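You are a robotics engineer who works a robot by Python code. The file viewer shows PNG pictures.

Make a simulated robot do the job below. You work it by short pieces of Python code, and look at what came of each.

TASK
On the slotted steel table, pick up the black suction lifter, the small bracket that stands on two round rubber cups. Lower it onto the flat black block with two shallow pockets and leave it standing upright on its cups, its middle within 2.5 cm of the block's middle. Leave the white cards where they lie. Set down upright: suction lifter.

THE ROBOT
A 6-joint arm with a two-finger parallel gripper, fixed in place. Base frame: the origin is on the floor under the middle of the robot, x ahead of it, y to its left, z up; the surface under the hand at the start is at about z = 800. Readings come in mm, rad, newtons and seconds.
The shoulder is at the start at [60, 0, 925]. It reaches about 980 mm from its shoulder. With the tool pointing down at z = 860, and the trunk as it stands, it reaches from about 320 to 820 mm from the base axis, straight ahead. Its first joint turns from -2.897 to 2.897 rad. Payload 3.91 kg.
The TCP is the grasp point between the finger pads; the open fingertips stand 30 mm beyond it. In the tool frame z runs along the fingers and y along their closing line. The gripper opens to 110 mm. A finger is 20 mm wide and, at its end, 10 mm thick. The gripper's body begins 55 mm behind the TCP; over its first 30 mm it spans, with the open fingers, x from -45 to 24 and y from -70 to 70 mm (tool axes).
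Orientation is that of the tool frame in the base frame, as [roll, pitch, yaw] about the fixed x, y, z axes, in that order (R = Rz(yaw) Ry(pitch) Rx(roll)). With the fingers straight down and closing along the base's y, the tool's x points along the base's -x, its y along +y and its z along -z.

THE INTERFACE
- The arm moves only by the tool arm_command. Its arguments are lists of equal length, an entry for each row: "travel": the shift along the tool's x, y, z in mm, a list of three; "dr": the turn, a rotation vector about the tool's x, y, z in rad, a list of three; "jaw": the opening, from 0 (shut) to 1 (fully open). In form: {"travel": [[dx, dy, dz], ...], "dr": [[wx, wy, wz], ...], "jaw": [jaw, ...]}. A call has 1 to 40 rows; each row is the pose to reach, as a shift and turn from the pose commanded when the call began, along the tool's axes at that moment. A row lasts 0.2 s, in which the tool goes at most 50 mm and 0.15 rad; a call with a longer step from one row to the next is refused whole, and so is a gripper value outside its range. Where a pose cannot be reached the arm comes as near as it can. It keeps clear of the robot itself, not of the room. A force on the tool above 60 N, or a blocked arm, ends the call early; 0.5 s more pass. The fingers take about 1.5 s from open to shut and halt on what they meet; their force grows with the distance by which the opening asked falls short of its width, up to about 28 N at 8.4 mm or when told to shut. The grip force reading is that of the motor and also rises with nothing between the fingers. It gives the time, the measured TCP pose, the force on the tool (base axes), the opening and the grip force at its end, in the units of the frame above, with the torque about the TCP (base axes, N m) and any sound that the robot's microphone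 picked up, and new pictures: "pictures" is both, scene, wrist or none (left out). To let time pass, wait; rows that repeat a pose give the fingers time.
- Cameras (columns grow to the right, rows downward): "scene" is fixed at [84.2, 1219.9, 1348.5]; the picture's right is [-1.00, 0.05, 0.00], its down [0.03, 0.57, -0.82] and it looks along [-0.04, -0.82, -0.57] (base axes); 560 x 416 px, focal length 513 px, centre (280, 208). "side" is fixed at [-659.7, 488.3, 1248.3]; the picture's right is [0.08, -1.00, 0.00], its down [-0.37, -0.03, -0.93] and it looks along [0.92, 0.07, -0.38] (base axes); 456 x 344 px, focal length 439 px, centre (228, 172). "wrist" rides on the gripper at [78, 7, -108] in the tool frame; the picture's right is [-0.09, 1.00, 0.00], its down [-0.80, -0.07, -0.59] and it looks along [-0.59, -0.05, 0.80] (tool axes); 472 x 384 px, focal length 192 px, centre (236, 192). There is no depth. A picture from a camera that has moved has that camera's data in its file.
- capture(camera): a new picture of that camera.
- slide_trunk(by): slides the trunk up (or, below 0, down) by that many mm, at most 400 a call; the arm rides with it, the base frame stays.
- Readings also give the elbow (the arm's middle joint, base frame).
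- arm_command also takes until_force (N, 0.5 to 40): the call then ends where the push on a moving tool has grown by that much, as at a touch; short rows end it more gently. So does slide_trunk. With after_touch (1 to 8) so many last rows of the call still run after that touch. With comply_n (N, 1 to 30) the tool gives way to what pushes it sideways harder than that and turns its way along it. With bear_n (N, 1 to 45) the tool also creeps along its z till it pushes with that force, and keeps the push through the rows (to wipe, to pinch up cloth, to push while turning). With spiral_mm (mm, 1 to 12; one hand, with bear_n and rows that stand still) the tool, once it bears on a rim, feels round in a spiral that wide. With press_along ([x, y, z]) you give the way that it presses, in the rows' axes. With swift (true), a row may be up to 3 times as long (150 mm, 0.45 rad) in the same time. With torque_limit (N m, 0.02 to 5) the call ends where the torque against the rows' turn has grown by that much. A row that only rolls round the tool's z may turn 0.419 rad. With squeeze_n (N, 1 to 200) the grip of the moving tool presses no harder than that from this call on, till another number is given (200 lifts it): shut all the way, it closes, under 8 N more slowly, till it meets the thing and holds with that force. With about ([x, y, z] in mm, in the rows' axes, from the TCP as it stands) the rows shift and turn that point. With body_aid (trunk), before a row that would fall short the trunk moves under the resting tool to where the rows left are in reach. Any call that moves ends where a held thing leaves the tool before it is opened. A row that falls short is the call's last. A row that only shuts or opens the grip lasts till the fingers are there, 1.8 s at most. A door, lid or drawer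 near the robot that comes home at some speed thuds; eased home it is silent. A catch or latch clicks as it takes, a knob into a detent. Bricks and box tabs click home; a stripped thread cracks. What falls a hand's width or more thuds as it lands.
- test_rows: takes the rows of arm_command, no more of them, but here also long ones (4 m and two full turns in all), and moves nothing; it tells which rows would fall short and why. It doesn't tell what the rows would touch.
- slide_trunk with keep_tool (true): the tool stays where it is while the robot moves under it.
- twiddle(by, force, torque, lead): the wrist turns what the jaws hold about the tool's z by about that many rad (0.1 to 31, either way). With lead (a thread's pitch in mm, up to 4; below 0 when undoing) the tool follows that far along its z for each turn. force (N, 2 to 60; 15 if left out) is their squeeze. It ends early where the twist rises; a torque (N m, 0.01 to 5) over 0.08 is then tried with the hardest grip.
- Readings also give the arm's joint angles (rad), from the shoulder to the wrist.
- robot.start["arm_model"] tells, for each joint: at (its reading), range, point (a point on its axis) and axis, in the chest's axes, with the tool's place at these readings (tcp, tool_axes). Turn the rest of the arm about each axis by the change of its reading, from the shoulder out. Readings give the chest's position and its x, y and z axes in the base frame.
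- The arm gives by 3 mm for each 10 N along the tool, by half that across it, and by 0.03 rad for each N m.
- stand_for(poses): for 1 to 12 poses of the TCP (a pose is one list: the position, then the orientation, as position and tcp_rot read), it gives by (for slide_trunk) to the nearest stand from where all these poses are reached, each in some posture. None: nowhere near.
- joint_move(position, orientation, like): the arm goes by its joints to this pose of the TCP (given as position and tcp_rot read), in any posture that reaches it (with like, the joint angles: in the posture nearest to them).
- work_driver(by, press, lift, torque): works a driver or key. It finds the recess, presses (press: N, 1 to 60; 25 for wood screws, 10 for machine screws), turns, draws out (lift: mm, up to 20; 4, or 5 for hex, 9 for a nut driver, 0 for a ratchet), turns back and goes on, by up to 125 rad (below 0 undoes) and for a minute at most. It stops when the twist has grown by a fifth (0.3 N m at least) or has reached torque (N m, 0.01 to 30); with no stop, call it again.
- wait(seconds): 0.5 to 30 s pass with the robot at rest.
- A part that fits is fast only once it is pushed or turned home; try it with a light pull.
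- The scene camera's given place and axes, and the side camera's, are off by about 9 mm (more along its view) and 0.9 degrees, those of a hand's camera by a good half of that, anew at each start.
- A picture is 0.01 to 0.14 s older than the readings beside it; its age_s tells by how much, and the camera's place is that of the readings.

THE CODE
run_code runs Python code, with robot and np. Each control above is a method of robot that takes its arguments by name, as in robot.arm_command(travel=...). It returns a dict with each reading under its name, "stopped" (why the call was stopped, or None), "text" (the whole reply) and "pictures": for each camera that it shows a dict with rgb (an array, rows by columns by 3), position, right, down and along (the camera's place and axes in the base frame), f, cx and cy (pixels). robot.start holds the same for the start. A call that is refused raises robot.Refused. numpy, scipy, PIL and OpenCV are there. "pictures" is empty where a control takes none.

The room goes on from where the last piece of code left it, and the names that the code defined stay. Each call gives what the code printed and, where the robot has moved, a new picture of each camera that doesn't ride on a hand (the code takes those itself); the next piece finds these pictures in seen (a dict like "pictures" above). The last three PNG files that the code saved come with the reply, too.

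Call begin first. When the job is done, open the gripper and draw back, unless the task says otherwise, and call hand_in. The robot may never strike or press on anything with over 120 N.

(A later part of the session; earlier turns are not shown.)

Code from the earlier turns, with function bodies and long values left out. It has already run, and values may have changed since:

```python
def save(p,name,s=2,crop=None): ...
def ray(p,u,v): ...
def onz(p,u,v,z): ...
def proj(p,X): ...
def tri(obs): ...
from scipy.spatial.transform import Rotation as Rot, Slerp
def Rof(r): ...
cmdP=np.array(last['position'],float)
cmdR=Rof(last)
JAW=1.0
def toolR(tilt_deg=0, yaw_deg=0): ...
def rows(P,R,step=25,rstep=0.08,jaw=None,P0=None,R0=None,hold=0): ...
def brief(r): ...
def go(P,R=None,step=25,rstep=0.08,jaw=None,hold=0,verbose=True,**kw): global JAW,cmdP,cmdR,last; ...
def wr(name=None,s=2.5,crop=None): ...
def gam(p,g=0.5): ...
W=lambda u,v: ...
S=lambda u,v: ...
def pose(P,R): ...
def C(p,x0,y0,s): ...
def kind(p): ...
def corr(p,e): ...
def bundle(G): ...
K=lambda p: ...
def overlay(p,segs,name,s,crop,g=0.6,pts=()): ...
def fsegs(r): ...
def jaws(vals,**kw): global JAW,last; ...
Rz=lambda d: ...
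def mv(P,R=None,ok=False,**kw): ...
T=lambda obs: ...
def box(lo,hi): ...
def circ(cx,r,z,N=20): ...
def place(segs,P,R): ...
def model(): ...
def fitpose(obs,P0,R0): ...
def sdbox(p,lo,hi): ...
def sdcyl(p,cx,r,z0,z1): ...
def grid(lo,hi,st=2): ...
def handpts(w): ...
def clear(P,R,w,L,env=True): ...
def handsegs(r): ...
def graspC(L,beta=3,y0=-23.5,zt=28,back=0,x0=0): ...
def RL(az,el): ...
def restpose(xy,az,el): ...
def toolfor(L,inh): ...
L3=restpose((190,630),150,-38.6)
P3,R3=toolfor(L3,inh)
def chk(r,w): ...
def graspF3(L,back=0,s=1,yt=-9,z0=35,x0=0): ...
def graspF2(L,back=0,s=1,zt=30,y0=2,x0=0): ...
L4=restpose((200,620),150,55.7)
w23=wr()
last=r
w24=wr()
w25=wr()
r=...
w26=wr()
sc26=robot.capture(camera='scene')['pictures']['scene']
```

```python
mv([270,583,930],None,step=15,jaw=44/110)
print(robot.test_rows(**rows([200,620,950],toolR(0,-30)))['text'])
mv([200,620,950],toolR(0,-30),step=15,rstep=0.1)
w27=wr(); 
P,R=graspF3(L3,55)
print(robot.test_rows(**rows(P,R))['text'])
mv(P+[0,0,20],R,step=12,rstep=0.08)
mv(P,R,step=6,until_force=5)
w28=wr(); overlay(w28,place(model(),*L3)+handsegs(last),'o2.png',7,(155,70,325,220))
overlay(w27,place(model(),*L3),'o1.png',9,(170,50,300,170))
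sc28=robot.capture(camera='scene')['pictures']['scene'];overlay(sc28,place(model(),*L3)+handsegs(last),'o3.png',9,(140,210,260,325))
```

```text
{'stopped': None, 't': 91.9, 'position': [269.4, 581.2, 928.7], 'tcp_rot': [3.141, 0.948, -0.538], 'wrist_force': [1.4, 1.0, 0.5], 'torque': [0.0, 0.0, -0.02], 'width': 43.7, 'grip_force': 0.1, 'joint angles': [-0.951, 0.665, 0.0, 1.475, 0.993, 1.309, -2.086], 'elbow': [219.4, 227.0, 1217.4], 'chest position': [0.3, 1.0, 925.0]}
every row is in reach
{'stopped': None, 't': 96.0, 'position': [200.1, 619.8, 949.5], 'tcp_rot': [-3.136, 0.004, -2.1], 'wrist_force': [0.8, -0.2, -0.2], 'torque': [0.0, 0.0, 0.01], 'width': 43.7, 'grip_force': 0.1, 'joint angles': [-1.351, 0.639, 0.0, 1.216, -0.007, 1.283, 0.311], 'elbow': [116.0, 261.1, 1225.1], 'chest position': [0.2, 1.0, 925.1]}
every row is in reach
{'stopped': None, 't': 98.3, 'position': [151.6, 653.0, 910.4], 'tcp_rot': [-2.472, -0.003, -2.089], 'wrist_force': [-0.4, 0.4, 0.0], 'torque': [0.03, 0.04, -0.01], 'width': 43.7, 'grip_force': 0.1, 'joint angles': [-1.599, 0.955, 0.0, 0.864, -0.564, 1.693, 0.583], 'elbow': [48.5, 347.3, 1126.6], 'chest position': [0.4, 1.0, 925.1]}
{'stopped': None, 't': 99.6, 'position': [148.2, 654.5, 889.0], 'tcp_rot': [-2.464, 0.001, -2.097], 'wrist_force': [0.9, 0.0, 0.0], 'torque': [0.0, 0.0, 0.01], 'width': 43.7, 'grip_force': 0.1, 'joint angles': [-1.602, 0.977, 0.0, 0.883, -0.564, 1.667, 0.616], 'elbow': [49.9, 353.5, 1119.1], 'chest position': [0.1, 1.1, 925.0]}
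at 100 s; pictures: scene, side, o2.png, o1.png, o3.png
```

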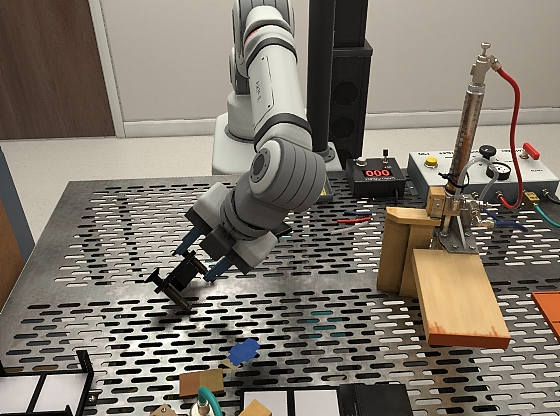

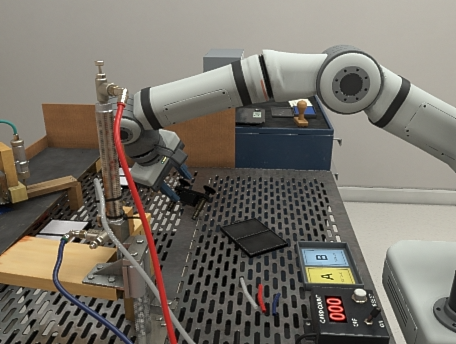

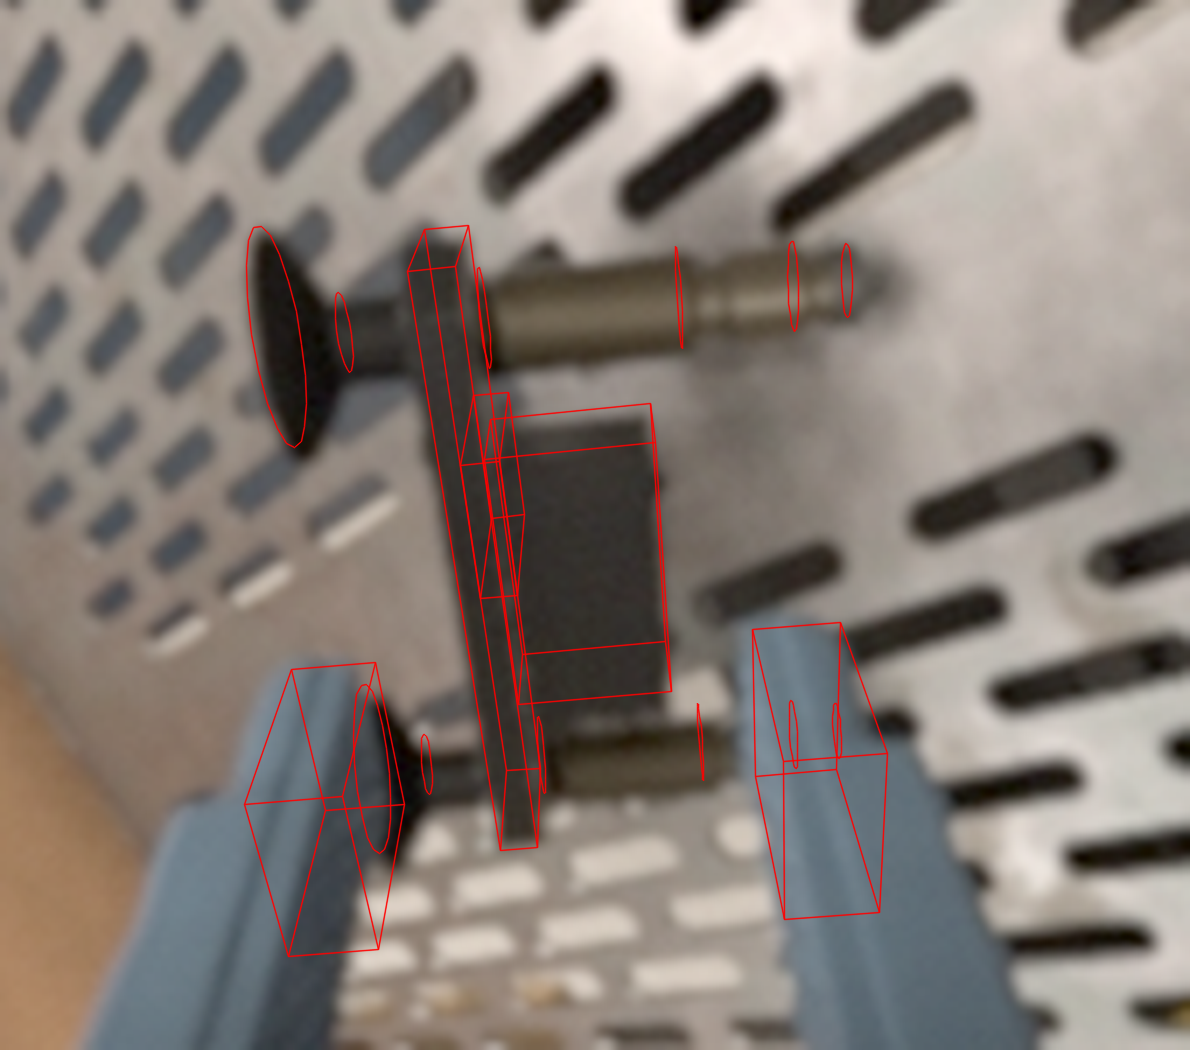

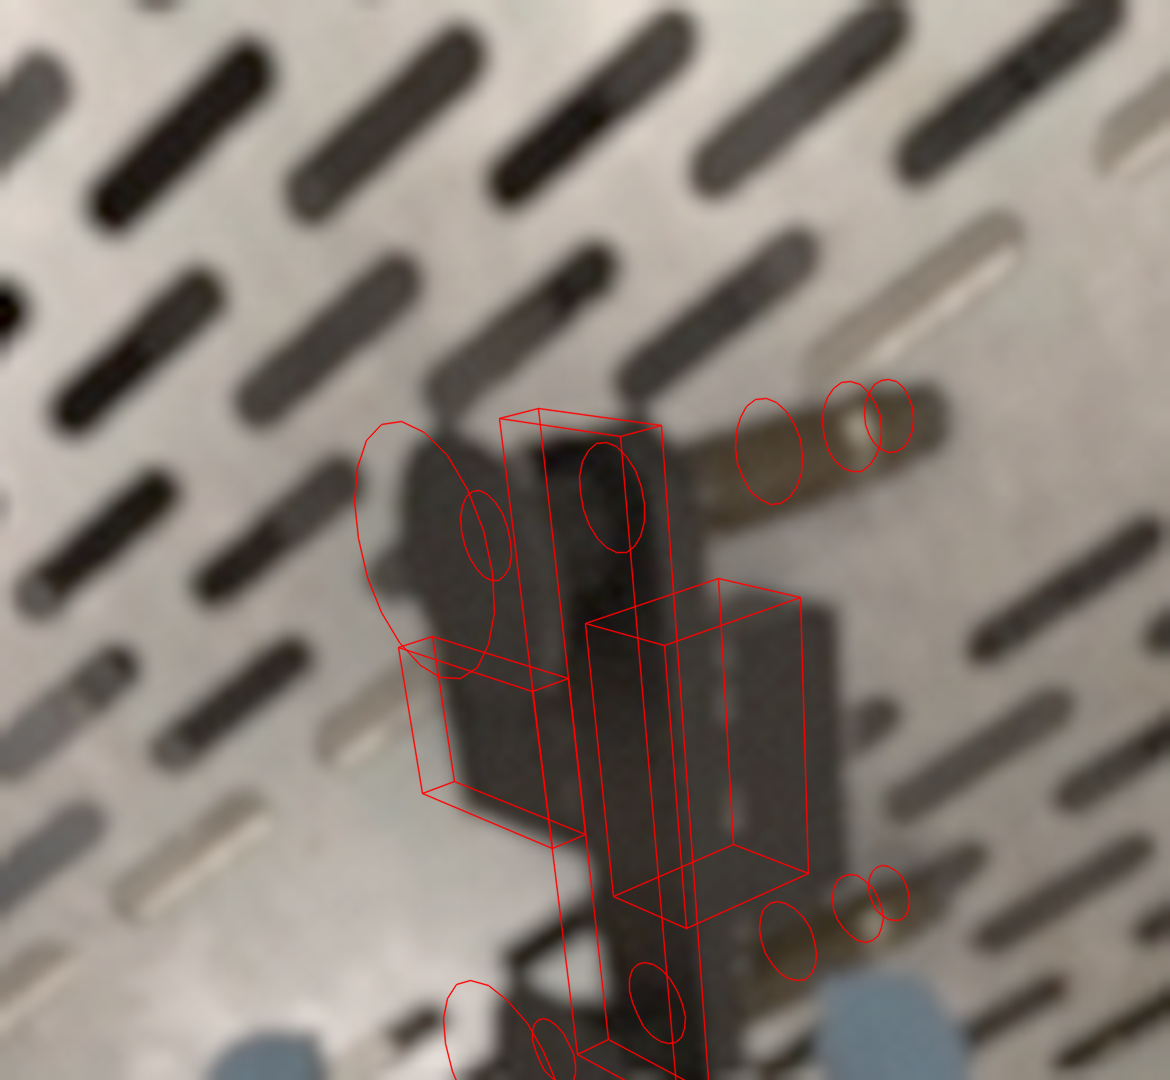

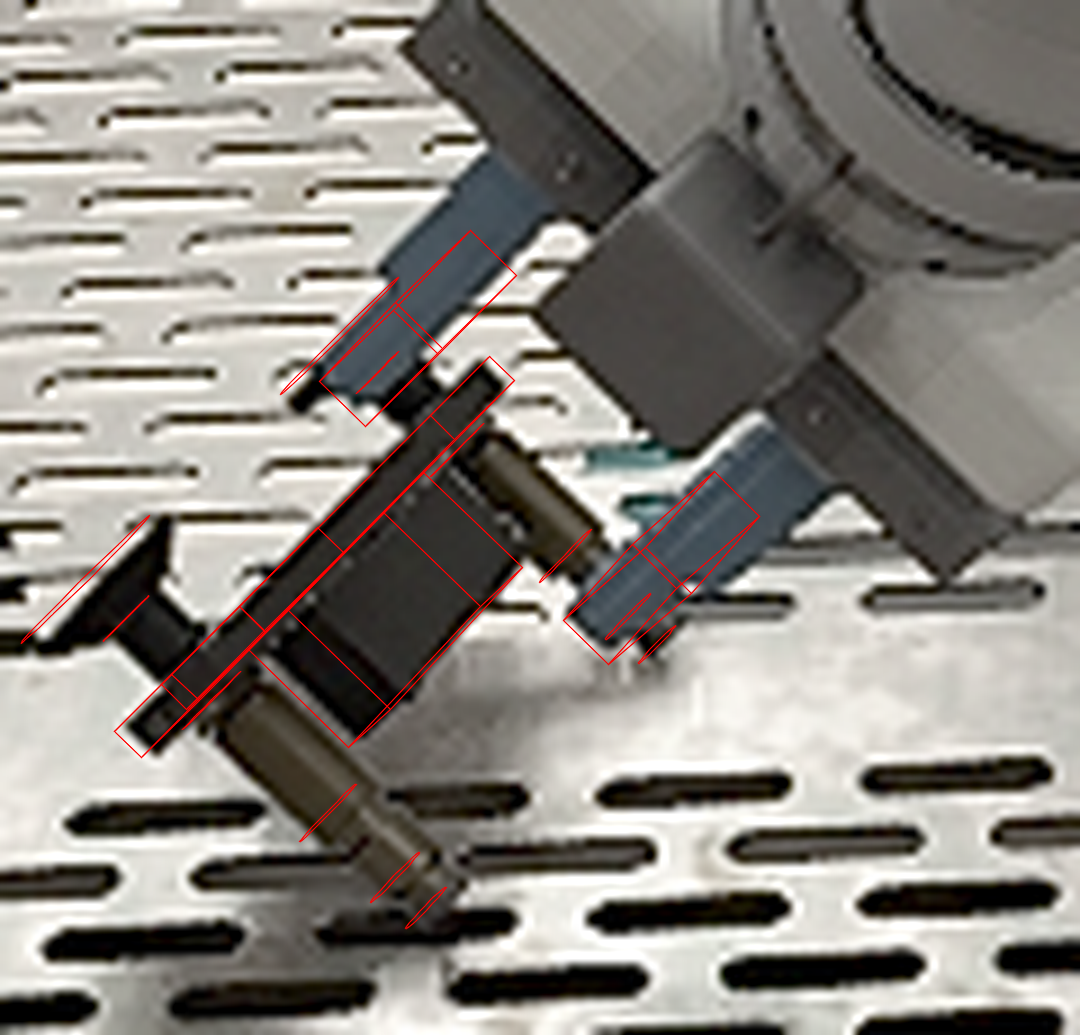

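```python
h=np.array([np.cos(np.radians(150)),np.sin(np.radians(150)),0])
L3b=(L3[0]+3*h-2.3*L3[1][:,0],L3[1])
P,R=graspF3(L3b,24,yt=-6)
print(clear(*graspF3(L3b,0,yt=-6),40,L3b))
mv(P,R,step=4,until_force=3,jaw=40/110)
w29=wr(); overlay(w29,place(model(),*L3b)+handsegs(last),'o2.png',7,(155,70,325,220))
sc29=robot.capture(camera='scene')['pictures']['scene'];save(gam(sc29,0.6),'o3.png',9,(140,210,260,325))
```

```text
{'f+': {'blk': 5.5, 'post': 18.2, 'table': 5.7}, 'f-': {'plate': 5.5, 'tongue': 7.4, 'blk': 11.5, 'cup': 10.2, 'stem': 17.5, 'post': 21.3}, 'body': {}, 'back': {}, 'cam': {}}
{'stopped': None, 't': 101.6, 'position': [164.8, 647.3, 865.0], 'tcp_rot': [-2.468, 0.004, -2.093], 'wrist_force': [-0.3, -0.1, -0.5], 'torque': [0.01, -0.01, 0.02], 'width': 39.5, 'grip_force': 0.1, 'joint angles': [-1.58, 0.969, 0.0, 0.962, -0.569, 1.59, 0.634], 'elbow': [55.8, 348.4, 1119.7], 'chest position': [0.2, 1.1, 925.1]}
at 102 s; pictures: scene, side, o2.png, o3.png
```

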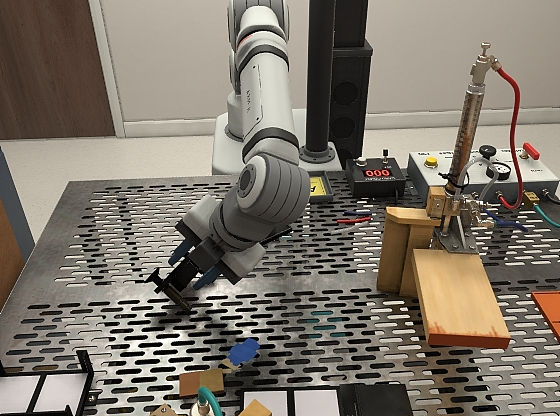

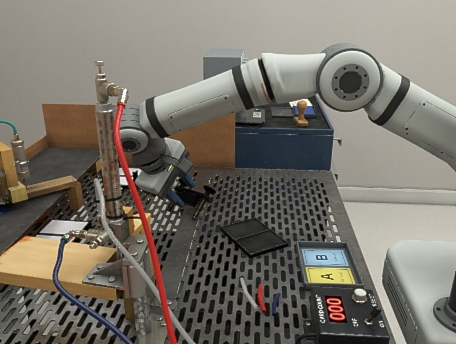

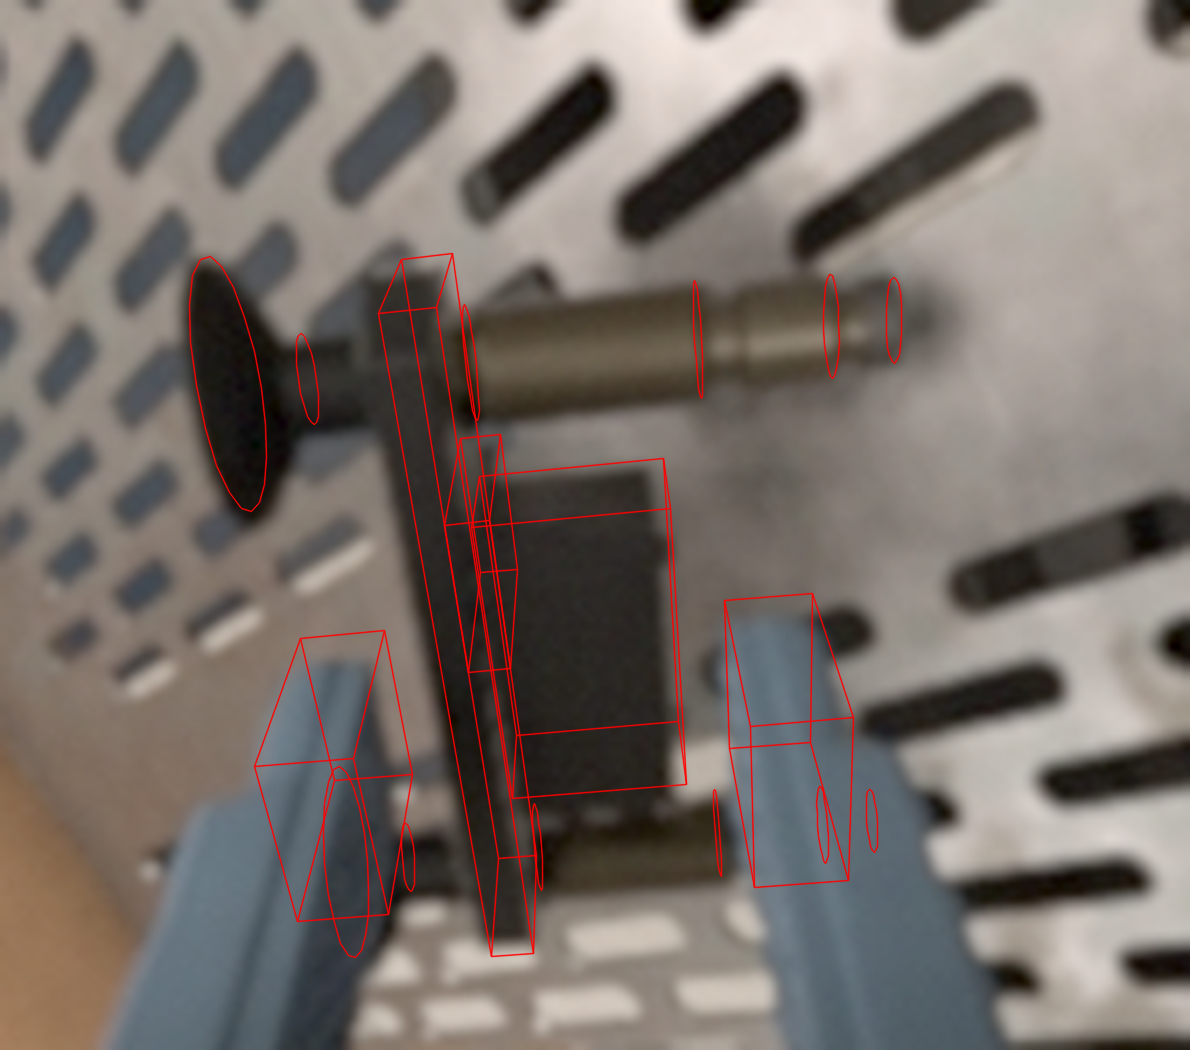

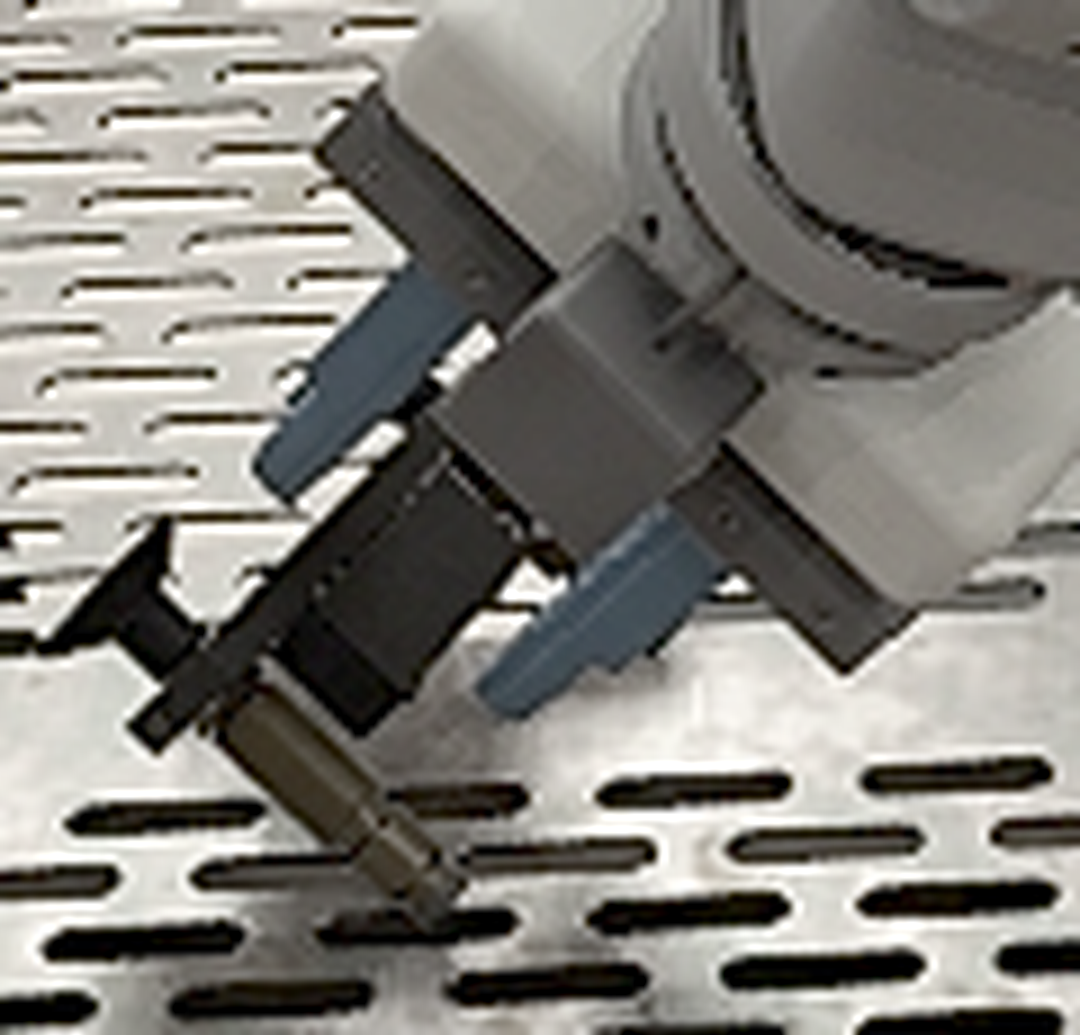

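```python
r=go(cmdP+L3b[1]@np.array([0,-24,-1]),None,step=3,until_force=3,verbose=False);brief(r)
w30=wr(); save(gam(w30,0.6),'o1.png',6,(140,70,325,240))
if not r['stopped']:
    jaws([0.32,0.29,0.26,0.22,0.17,0.17,0.17])
    g2=dict(last)
    w31=wr(); save(gam(w31,0.6),'o2.png',6,(140,70,325,240))
    save(gam(robot.capture(camera='scene')['pictures']['scene'],0.6),'o3.png',9,(140,210,260,325))
```

```text
{'stopped': None, 't': 103.9, 'position': [177.4, 639.0, 846.6], 'tcp_rot': [-2.468, 0.006, -2.093], 'wrist_force': [-0.4, 0.5, -0.5], 'torque': [0.01, -0.03, 0.02], 'width': 39.5, 'grip_force': 0.1, 'joint angles': [-1.562, 0.958, 0.0, 1.033, -0.576, 1.529, 0.653], 'elbow': [63.9, 349.4, 1122.7], 'chest position': [0.1, 1.0, 925.0]}
{'stopped': None, 't': 105.6, 'position': [177.3, 639.2, 847.0], 'tcp_rot': [-2.47, 0.004, -2.094], 'wrist_force': [0.7, -0.7, 0.4], 'torque': [-0.02, 0.02, 0.01], 'width': 29.2, 'grip_force': 27.1, 'joint angles': [-1.562, 0.958, 0.0, 1.031, -0.576, 1.531, 0.651], 'elbow': [63.9, 349.4, 1122.7], 'chest position': [0.2, 1.0, 925.0]}
at 106 s; pictures: scene, side, o1.png, o2.png, o3.png
```

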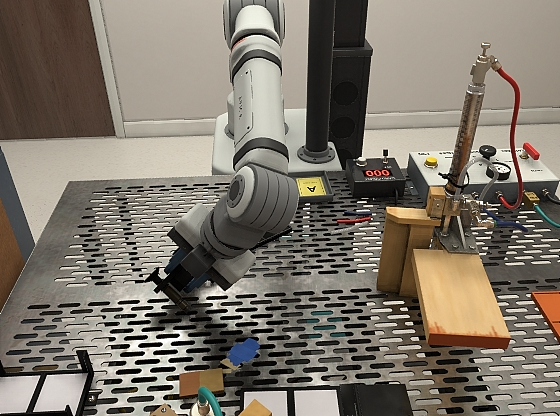

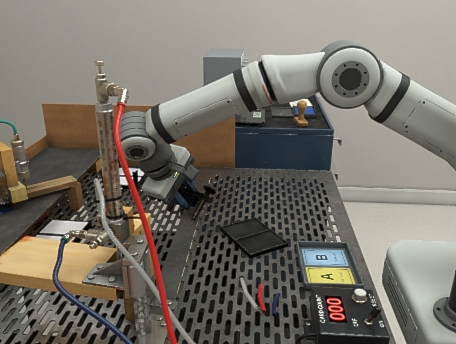

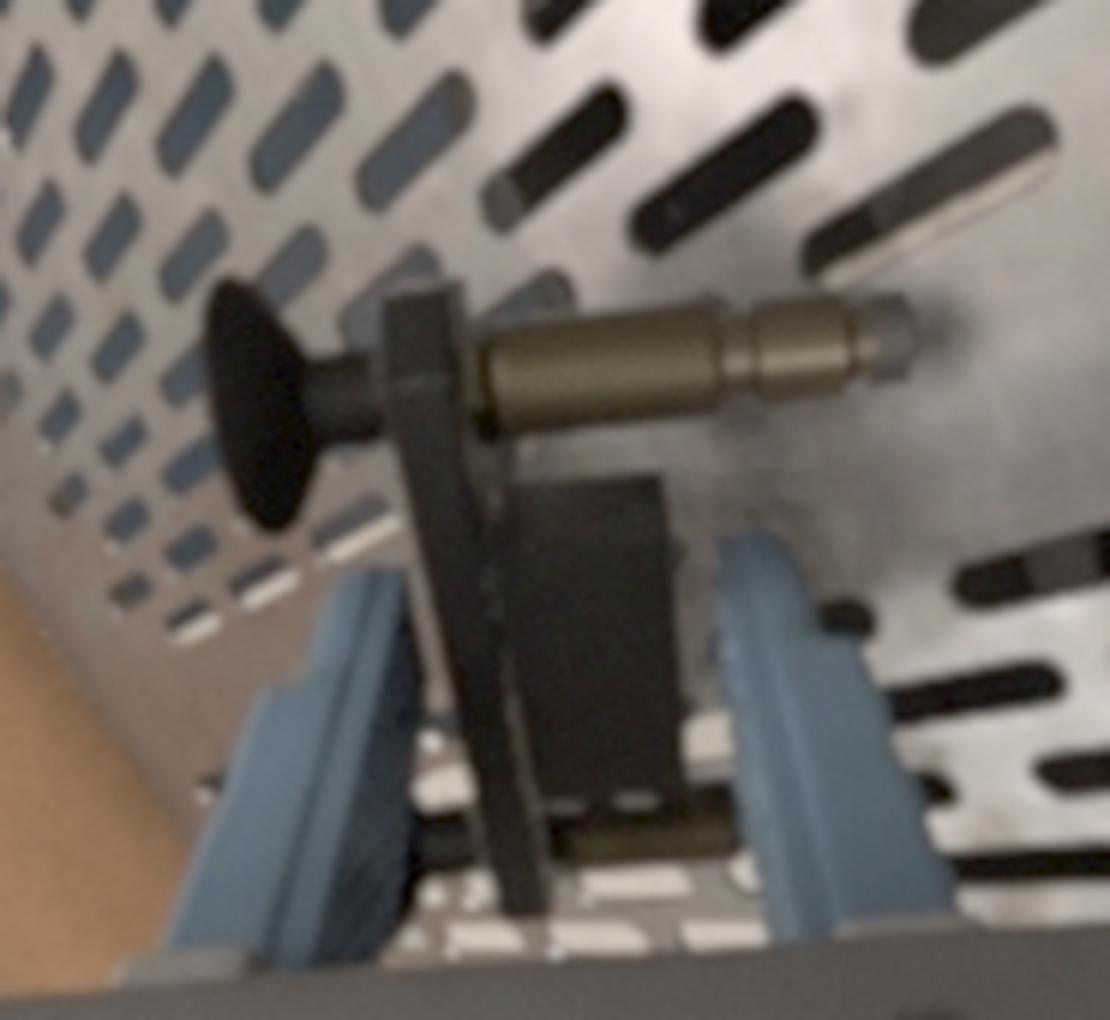

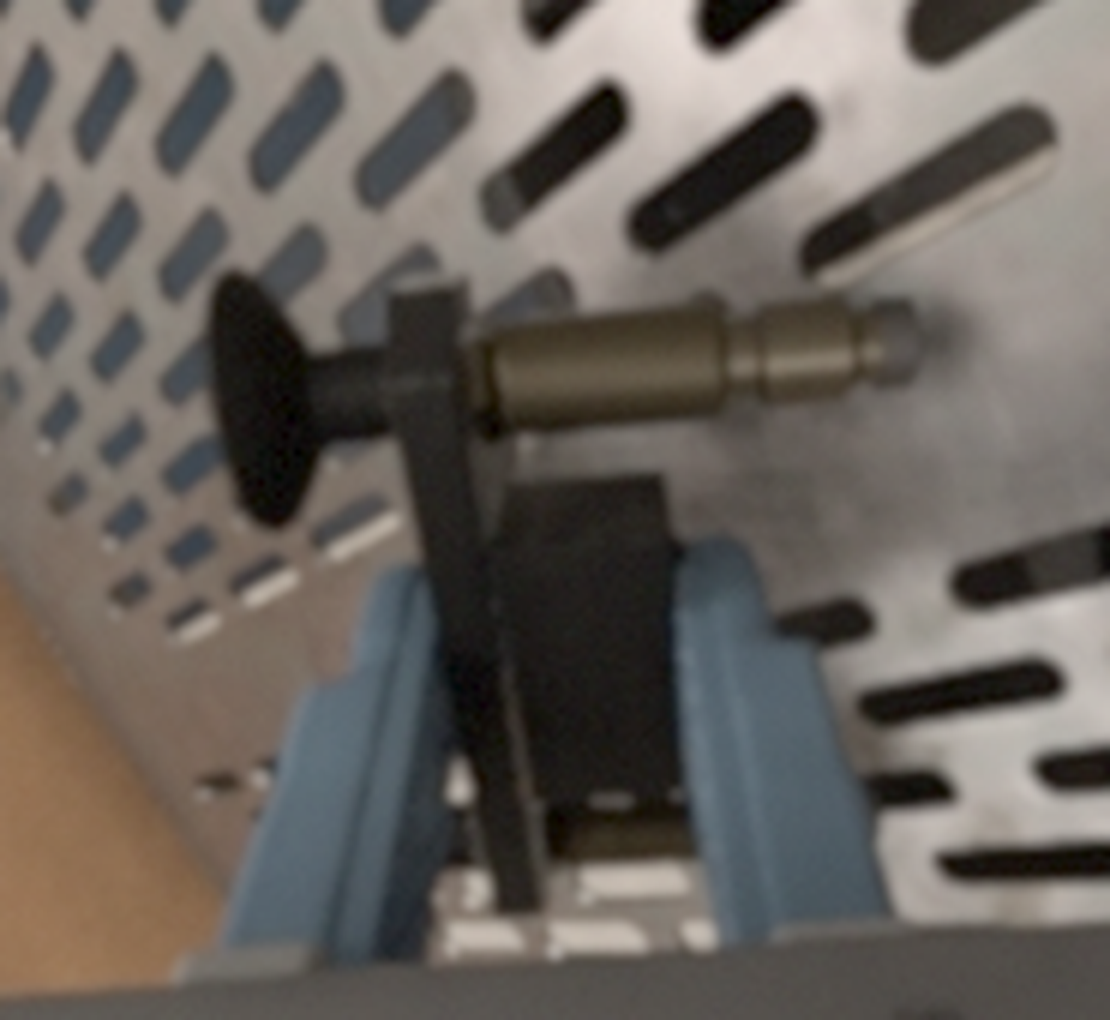

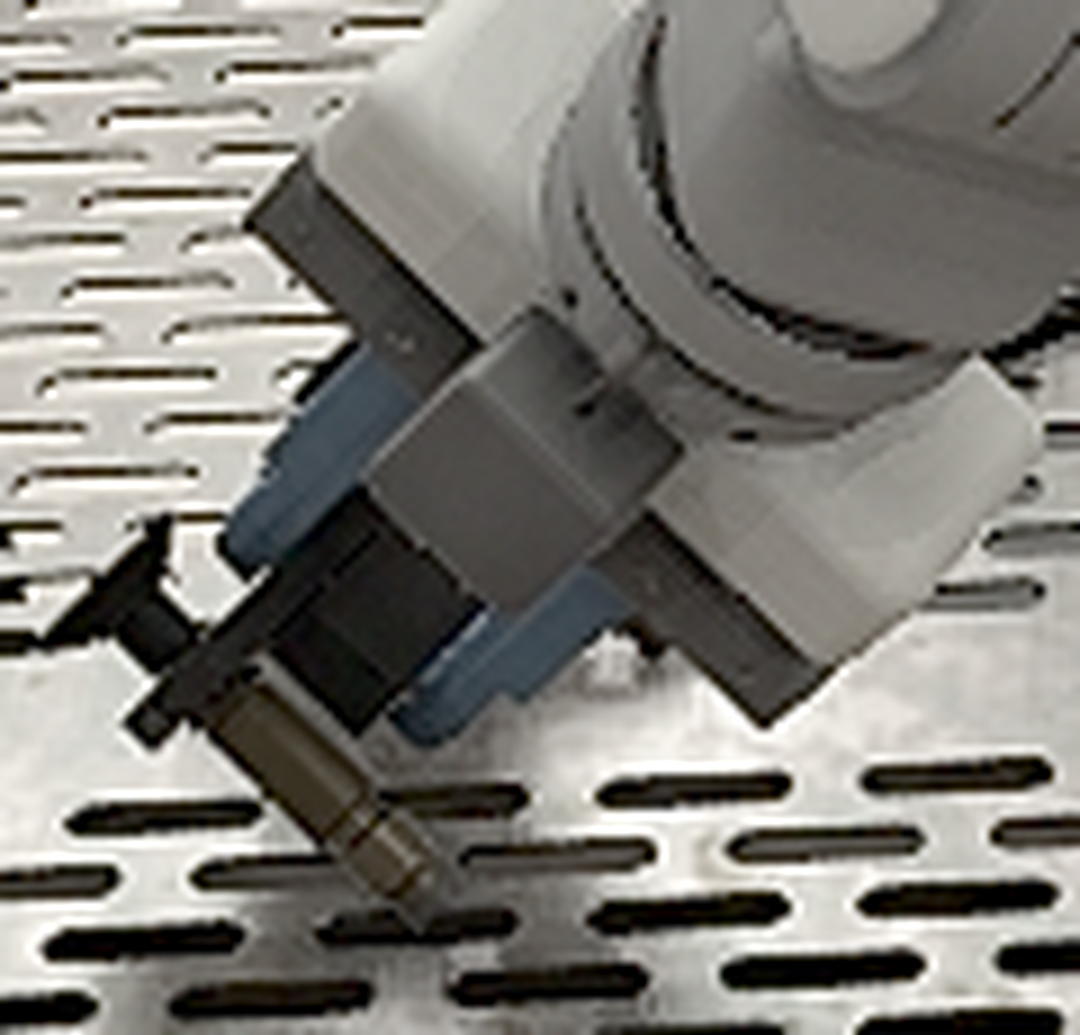

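```python
def path(poses,**kw):
    global cmdP,cmdR,last
    tr=[(cmdR.T@(P-cmdP)).tolist() for P,R in poses];dr=[Rot.from_matrix(cmdR.T@R).as_rotvec().tolist() for P,R in poses]
    rw=dict(travel=tr,dr=dr,jaw=[JAW]*len(poses))
    t=robot.test_rows(**rw)['text'];print(t)
    if 'every row' not in t: raise RuntimeError(t)
    r=robot.arm_command(**rw,**kw);last=r;brief(r)
    if r['stopped']: cmdP=np.array(r['position'],float);cmdR=Rof(r);raise RuntimeError(r['stopped'])
    cmdP,cmdR=poses[-1];return r
r=go(cmdP+[0,0,12],None,step=3,verbose=False);brief(r);chk(r,29.2)
cmdP=np.array(last['position'],float);cmdR=Rof(last)
c0xy=(L3b[0]+L3b[1]@[0,2,35])[:2]
ps=[]
for k in np.linspace(0,1,33)[1:]:
    L=restpose(c0xy*(1-k)+np.array([200,620])*k,150,-38.6+k*(55.2+38.6));P,R=graspF3(L,0,yt=-6);ps.append((P+[0,0,12],R))
print(ps[0][0],cmdP,ps[-1][0])
r=path(ps[:16]);chk(r,29.2)
r=path(ps[16:]);chk(r,29.2)
w32=wr(); save(gam(w32,0.6),'o2.png',6,(140,70,325,240))
save(gam(robot.capture(camera='scene')['pictures']['scene'],0.6),'o3.png',8,(100,205,240,325))
```

```text
{'stopped': None, 't': 106.7, 'position': [177.7, 639.8, 857.8], 'tcp_rot': [-2.47, 0.004, -2.094], 'wrist_force': [-0.6, 0.3, -0.4], 'torque': [0.02, 0.02, 0.03], 'width': 29.2, 'grip_force': 27.1, 'joint angles': [-1.562, 0.949, 0.0, 1.018, -0.574, 1.55, 0.639], 'elbow': [63.1, 344.3, 1127.0], 'chest position': [0.2, 1.0, 925.1]}
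[177.8  639.48 862.29] [177.7 639.8 857.8] [215.64 610.97 862.72]
every row is in reach
{'stopped': None, 't': 110.4, 'position': [197.3, 625.8, 883.4], 'tcp_rot': [2.998, -0.001, -2.089], 'wrist_force': [-0.1, 0.4, -1.1], 'torque': [0.0, 0.02, 0.0], 'width': 29.2, 'grip_force': 27.2, 'joint angles': [-1.311, 0.686, 0.0, 1.33, 0.157, 1.096, 0.188], 'elbow': [136.6, 275.9, 1211.6], 'chest position': [0.1, 1.0, 925.0]}
every row is in reach
{'stopped': None, 't': 114.1, 'position': [216.6, 611.1, 865.5], 'tcp_rot': [2.177, -0.005, -2.089], 'wrist_force': [-0.3, -0.1, -0.9], 'torque': [-0.02, 0.0, 0.0], 'width': 29.2, 'grip_force': 27.5, 'joint angles': [-1.051, 0.752, 0.0, 1.52, 1.082, 1.197, -0.604], 'elbow': [211.4, 260.8, 1190.7], 'chest position': [0.2, 0.9, 925.1]}
at 114 s; pictures: scene, side, o2.png, o3.png
```

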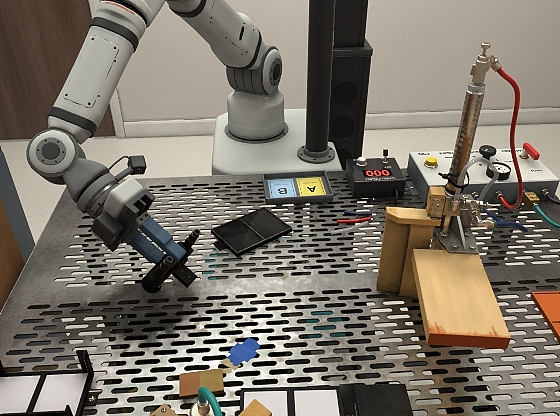

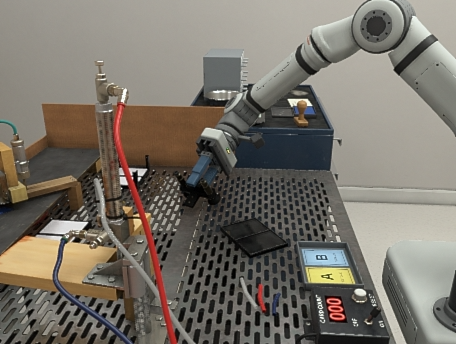

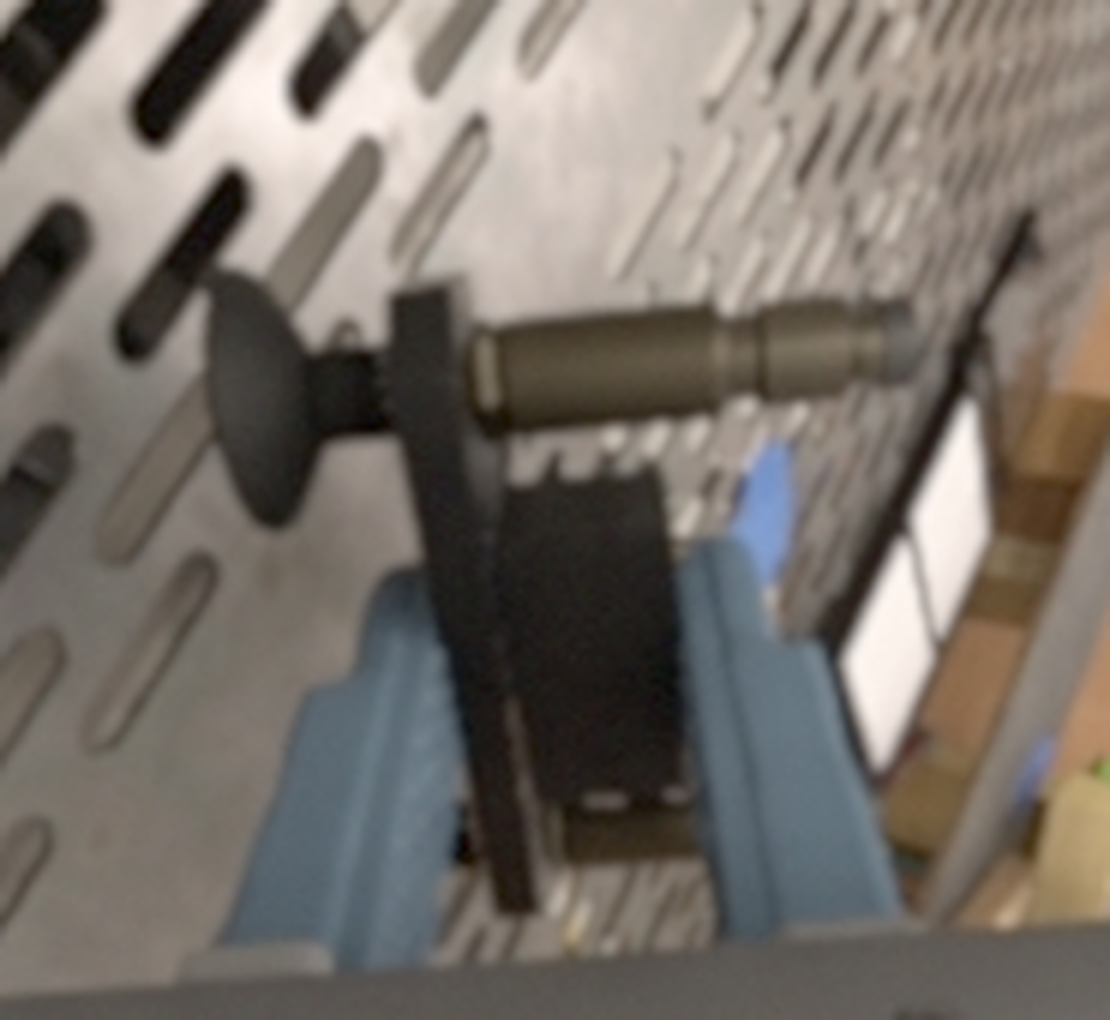

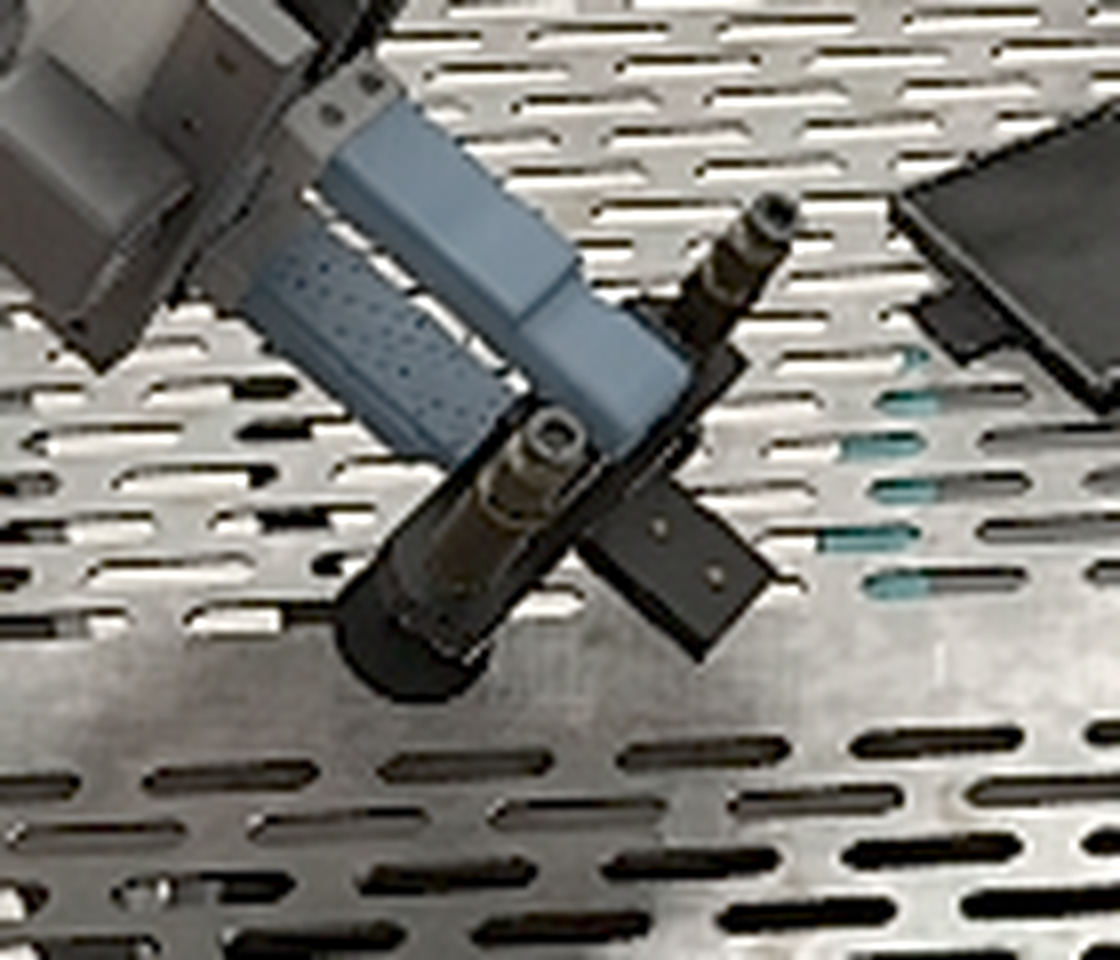

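```python
r=go(cmdP+[0,0,-8],None,step=2,until_force=3,verbose=False);brief(r)
if not r['stopped']:
    r=go(cmdP+[0,0,-11],None,step=0.7,until_force=2.5,verbose=False);brief(r)
r=robot.wait(seconds=1);brief(r);last=r
w33=wr(); save(gam(w33,0.6),'o2.png',6,(140,70,325,240))
save(gam(robot.capture(camera='side')['pictures']['side'],0.6),'o3.png',9,(160,120,270,230))
```

```text
{'stopped': None, 't': 115.3, 'position': [214.9, 610.1, 856.9], 'tcp_rot': [2.179, -0.005, -2.091], 'wrist_force': [-0.1, 0.2, -0.5], 'torque': [0.03, -0.02, 0.0], 'width': 29.2, 'grip_force': 26.9, 'joint angles': [-1.051, 0.763, 0.0, 1.525, 1.087, 1.189, -0.62], 'elbow': [209.1, 263.4, 1187.4], 'chest position': [0.3, 1.0, 925.0]}
!! t: 118.7
position: [215.9, 610.7, 850.3]
tcp_rot: [2.174, -0.002, -2.089]
wrist_force: [0.6, -0.7, 0.2]
torque: [0.02, 0.09, 0.0]
width: 29.2
grip_force: 26.7
joint angles: [-1.051, 0.775, 0.0, 1.525, 1.094, 1.185, -0.634]
elbow: [213.4, 267.8, 1183.1]
joints allow a turn about the tool's z of: [3.491, -2.269]
trunk travel left (down, up): [-350.0, 260.0]
chest position: [0.2, 0.9, 925.0]
chest axes: [[1.0, 0.0, 0.0], [0.0, 1.0, 0.0], [0.0, 0.0, 1.0]]
stopped in row 14: the force on the tool changed by as much as was asked; the commanded pose now lies on the row's line, as far along as the tool got
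{'stopped': "stopped in row 14: the force on the tool changed by as much as was asked; the commanded pose now lies on the row's line, as far along as the tool got", 't': 118.7, 'position': [215.9, 610.7, 850.3], 'tcp_rot': [2.174, -0.002, -2.089], 'wrist_force': [0.6, -0.7, 0.2], 'torque': [0.02, 0.09, 0.0], 'width': 29.2, 'grip_force': 26.7, 'joint angles': [-1.051, 0.775, 0.0, 1.525, 1.094, 1.185, -0.634], 'elbow': [213.4, 267.8, 1183.1], 'chest position': [0.2, 0.9, 925.0]}
{'stopped': None, 't': 119.7, 'position': [215.9, 610.7, 850.4], 'tcp_rot': [2.174, -0.002, -2.089], 'wrist_force': [-0.4, 0.0, 0.5], 'torque': [0.05, 0.05, 0.03], 'width': 29.2, 'grip_force': 26.8, 'joint angles': [-1.051, 0.775, 0.0, 1.525, 1.094, 1.185, -0.634], 'elbow': [211.6, 266.5, 1179.7], 'chest position': [0.2, 0.9, 925.0]}
at 120 s; pictures: scene, side, o2.png, o3.png
```

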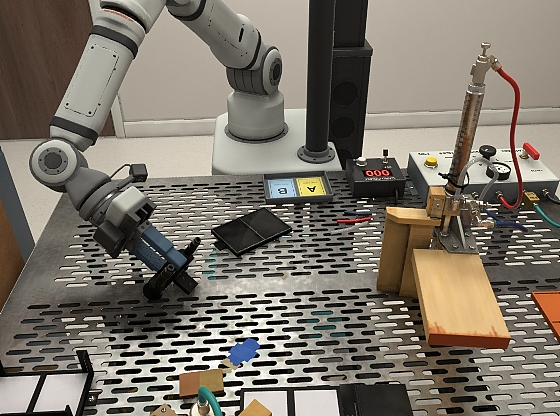

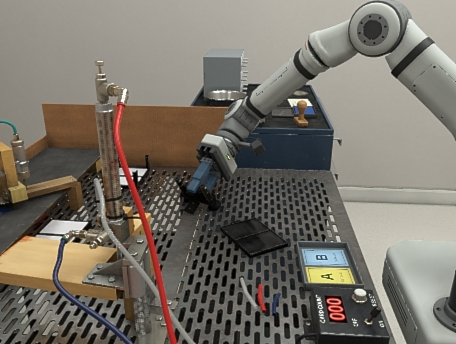

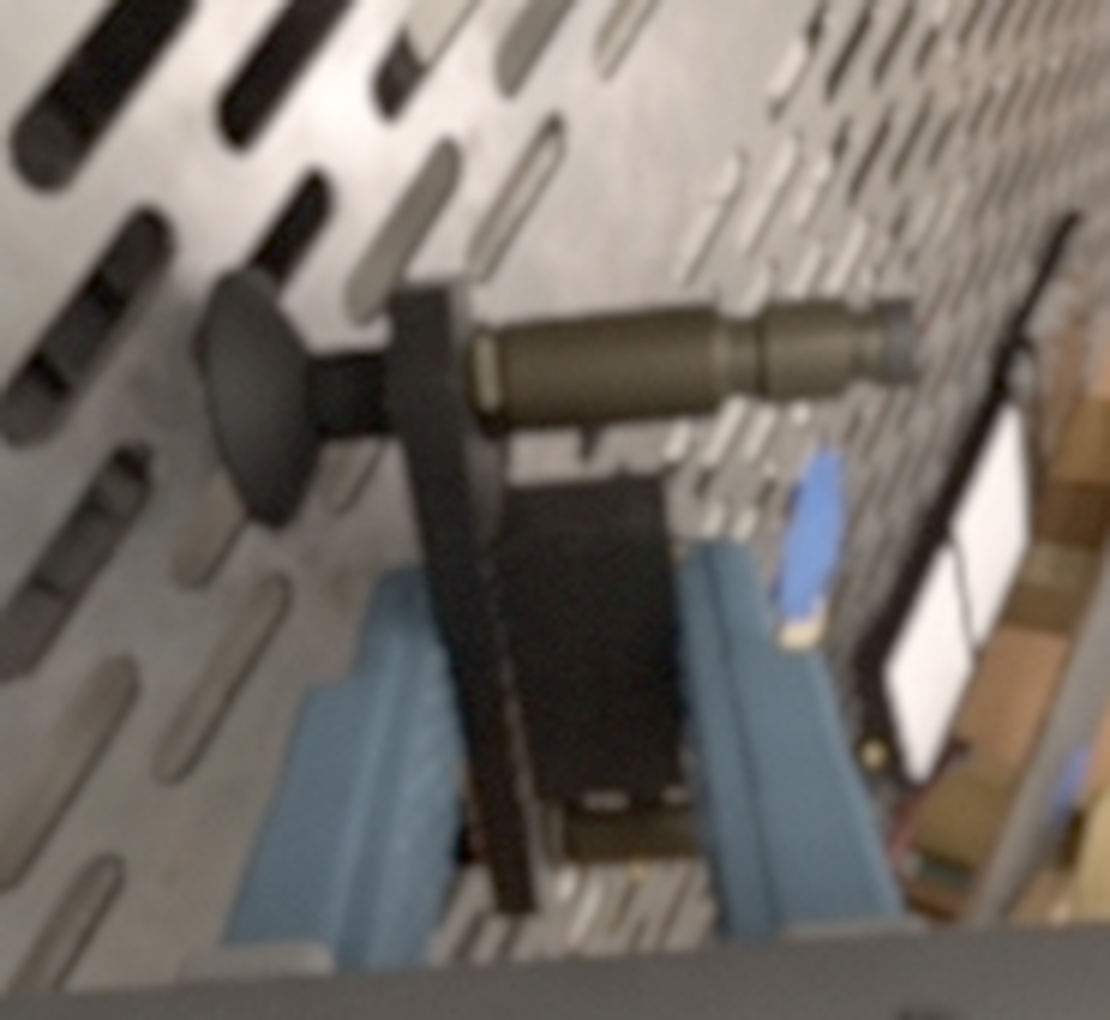

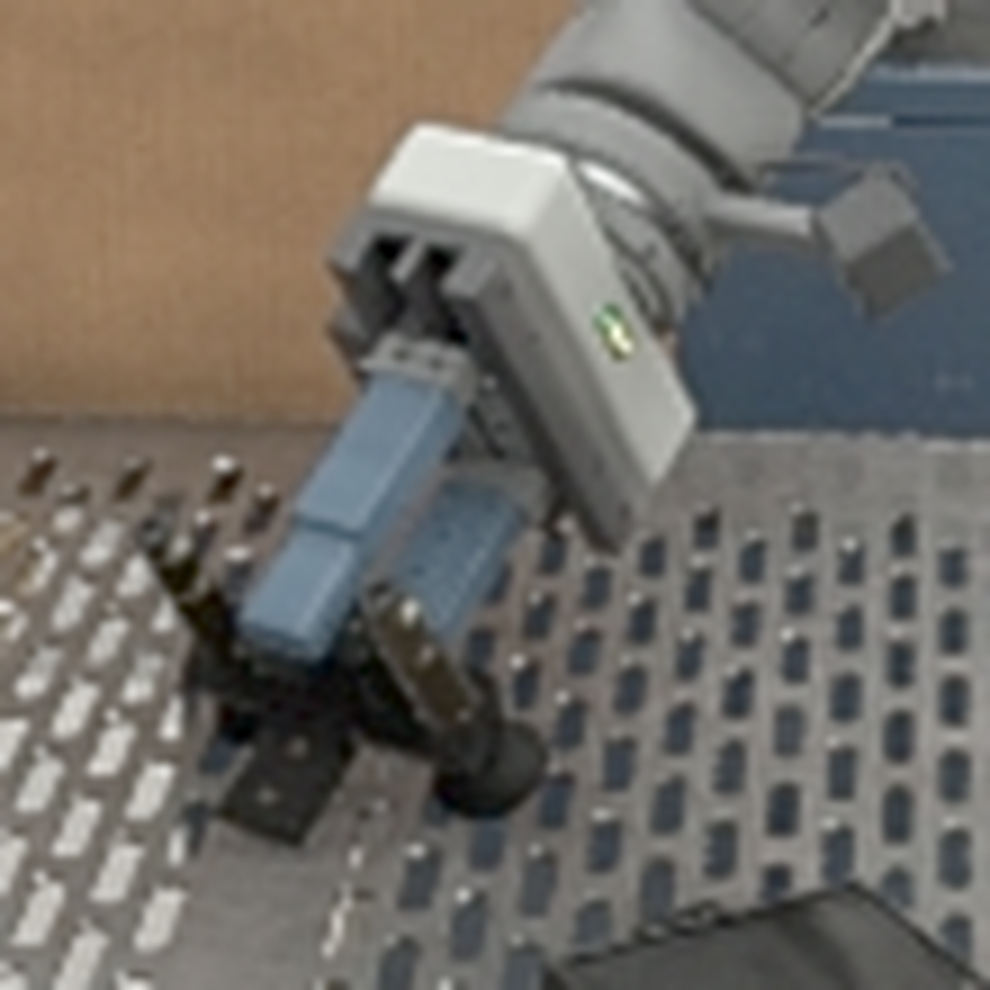

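```python
Pr=np.array(last['position']);Rr=Rof(last)
Pc,Rc=graspF3((np.zeros(3),np.eye(3)),0,yt=-6)
L4=(Pr-Rr@Rc.T@Pc,Rr@Rc.T);print(L4)
jaws([0.22,0.26,0.29,0.32,38/110,38/110,38/110])
w34=wr(); save(gam(w34,0.6),'o1.png',5,(140,70,325,240))
r=go(cmdP+cmdR@np.array([0,0,-45]),None,step=4,until_force=3,verbose=False);brief(r)
w35=wr(); overlay(w35,place(model(),*L4),'o2.png',7,(155,70,325,220))
sc35=robot.capture(camera='scene')['pictures']['scene'];overlay(sc35,place(model(),*L4),'o3.png',10,(120,220,230,320))
```

```text
(array([215.94, 610.58, 807.96]), array([[-0.5 ,  0.72, -0.49],
       [-0.87, -0.41,  0.28],
       [ 0.  ,  0.57,  0.82]]))
{'stopped': None, 't': 121.4, 'position': [214.9, 611.9, 848.6], 'tcp_rot': [2.173, -0.003, -2.09], 'wrist_force': [0.4, -0.2, -0.5], 'torque': [-0.01, 0.01, 0.0], 'width': 37.9, 'grip_force': 0.1, 'joint angles': [-1.051, 0.775, 0.0, 1.527, 1.096, 1.185, -0.634], 'elbow': [210.5, 266.7, 1183.1], 'chest position': [0.3, 1.0, 925.0]}
{'stopped': None, 't': 124.3, 'position': [248.1, 592.6, 874.3], 'tcp_rot': [2.173, -0.003, -2.09], 'wrist_force': [-0.8, 0.0, 0.4], 'torque': [0.0, 0.0, -0.01], 'width': 37.9, 'grip_force': 0.0, 'joint angles': [-0.99, 0.742, 0.0, 1.508, 1.047, 1.25, -0.611], 'elbow': [222.7, 249.8, 1192.7], 'chest position': [0.3, 1.0, 925.0]}
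at 124 s; pictures: scene, side, o1.png, o2.png, o3.png
```

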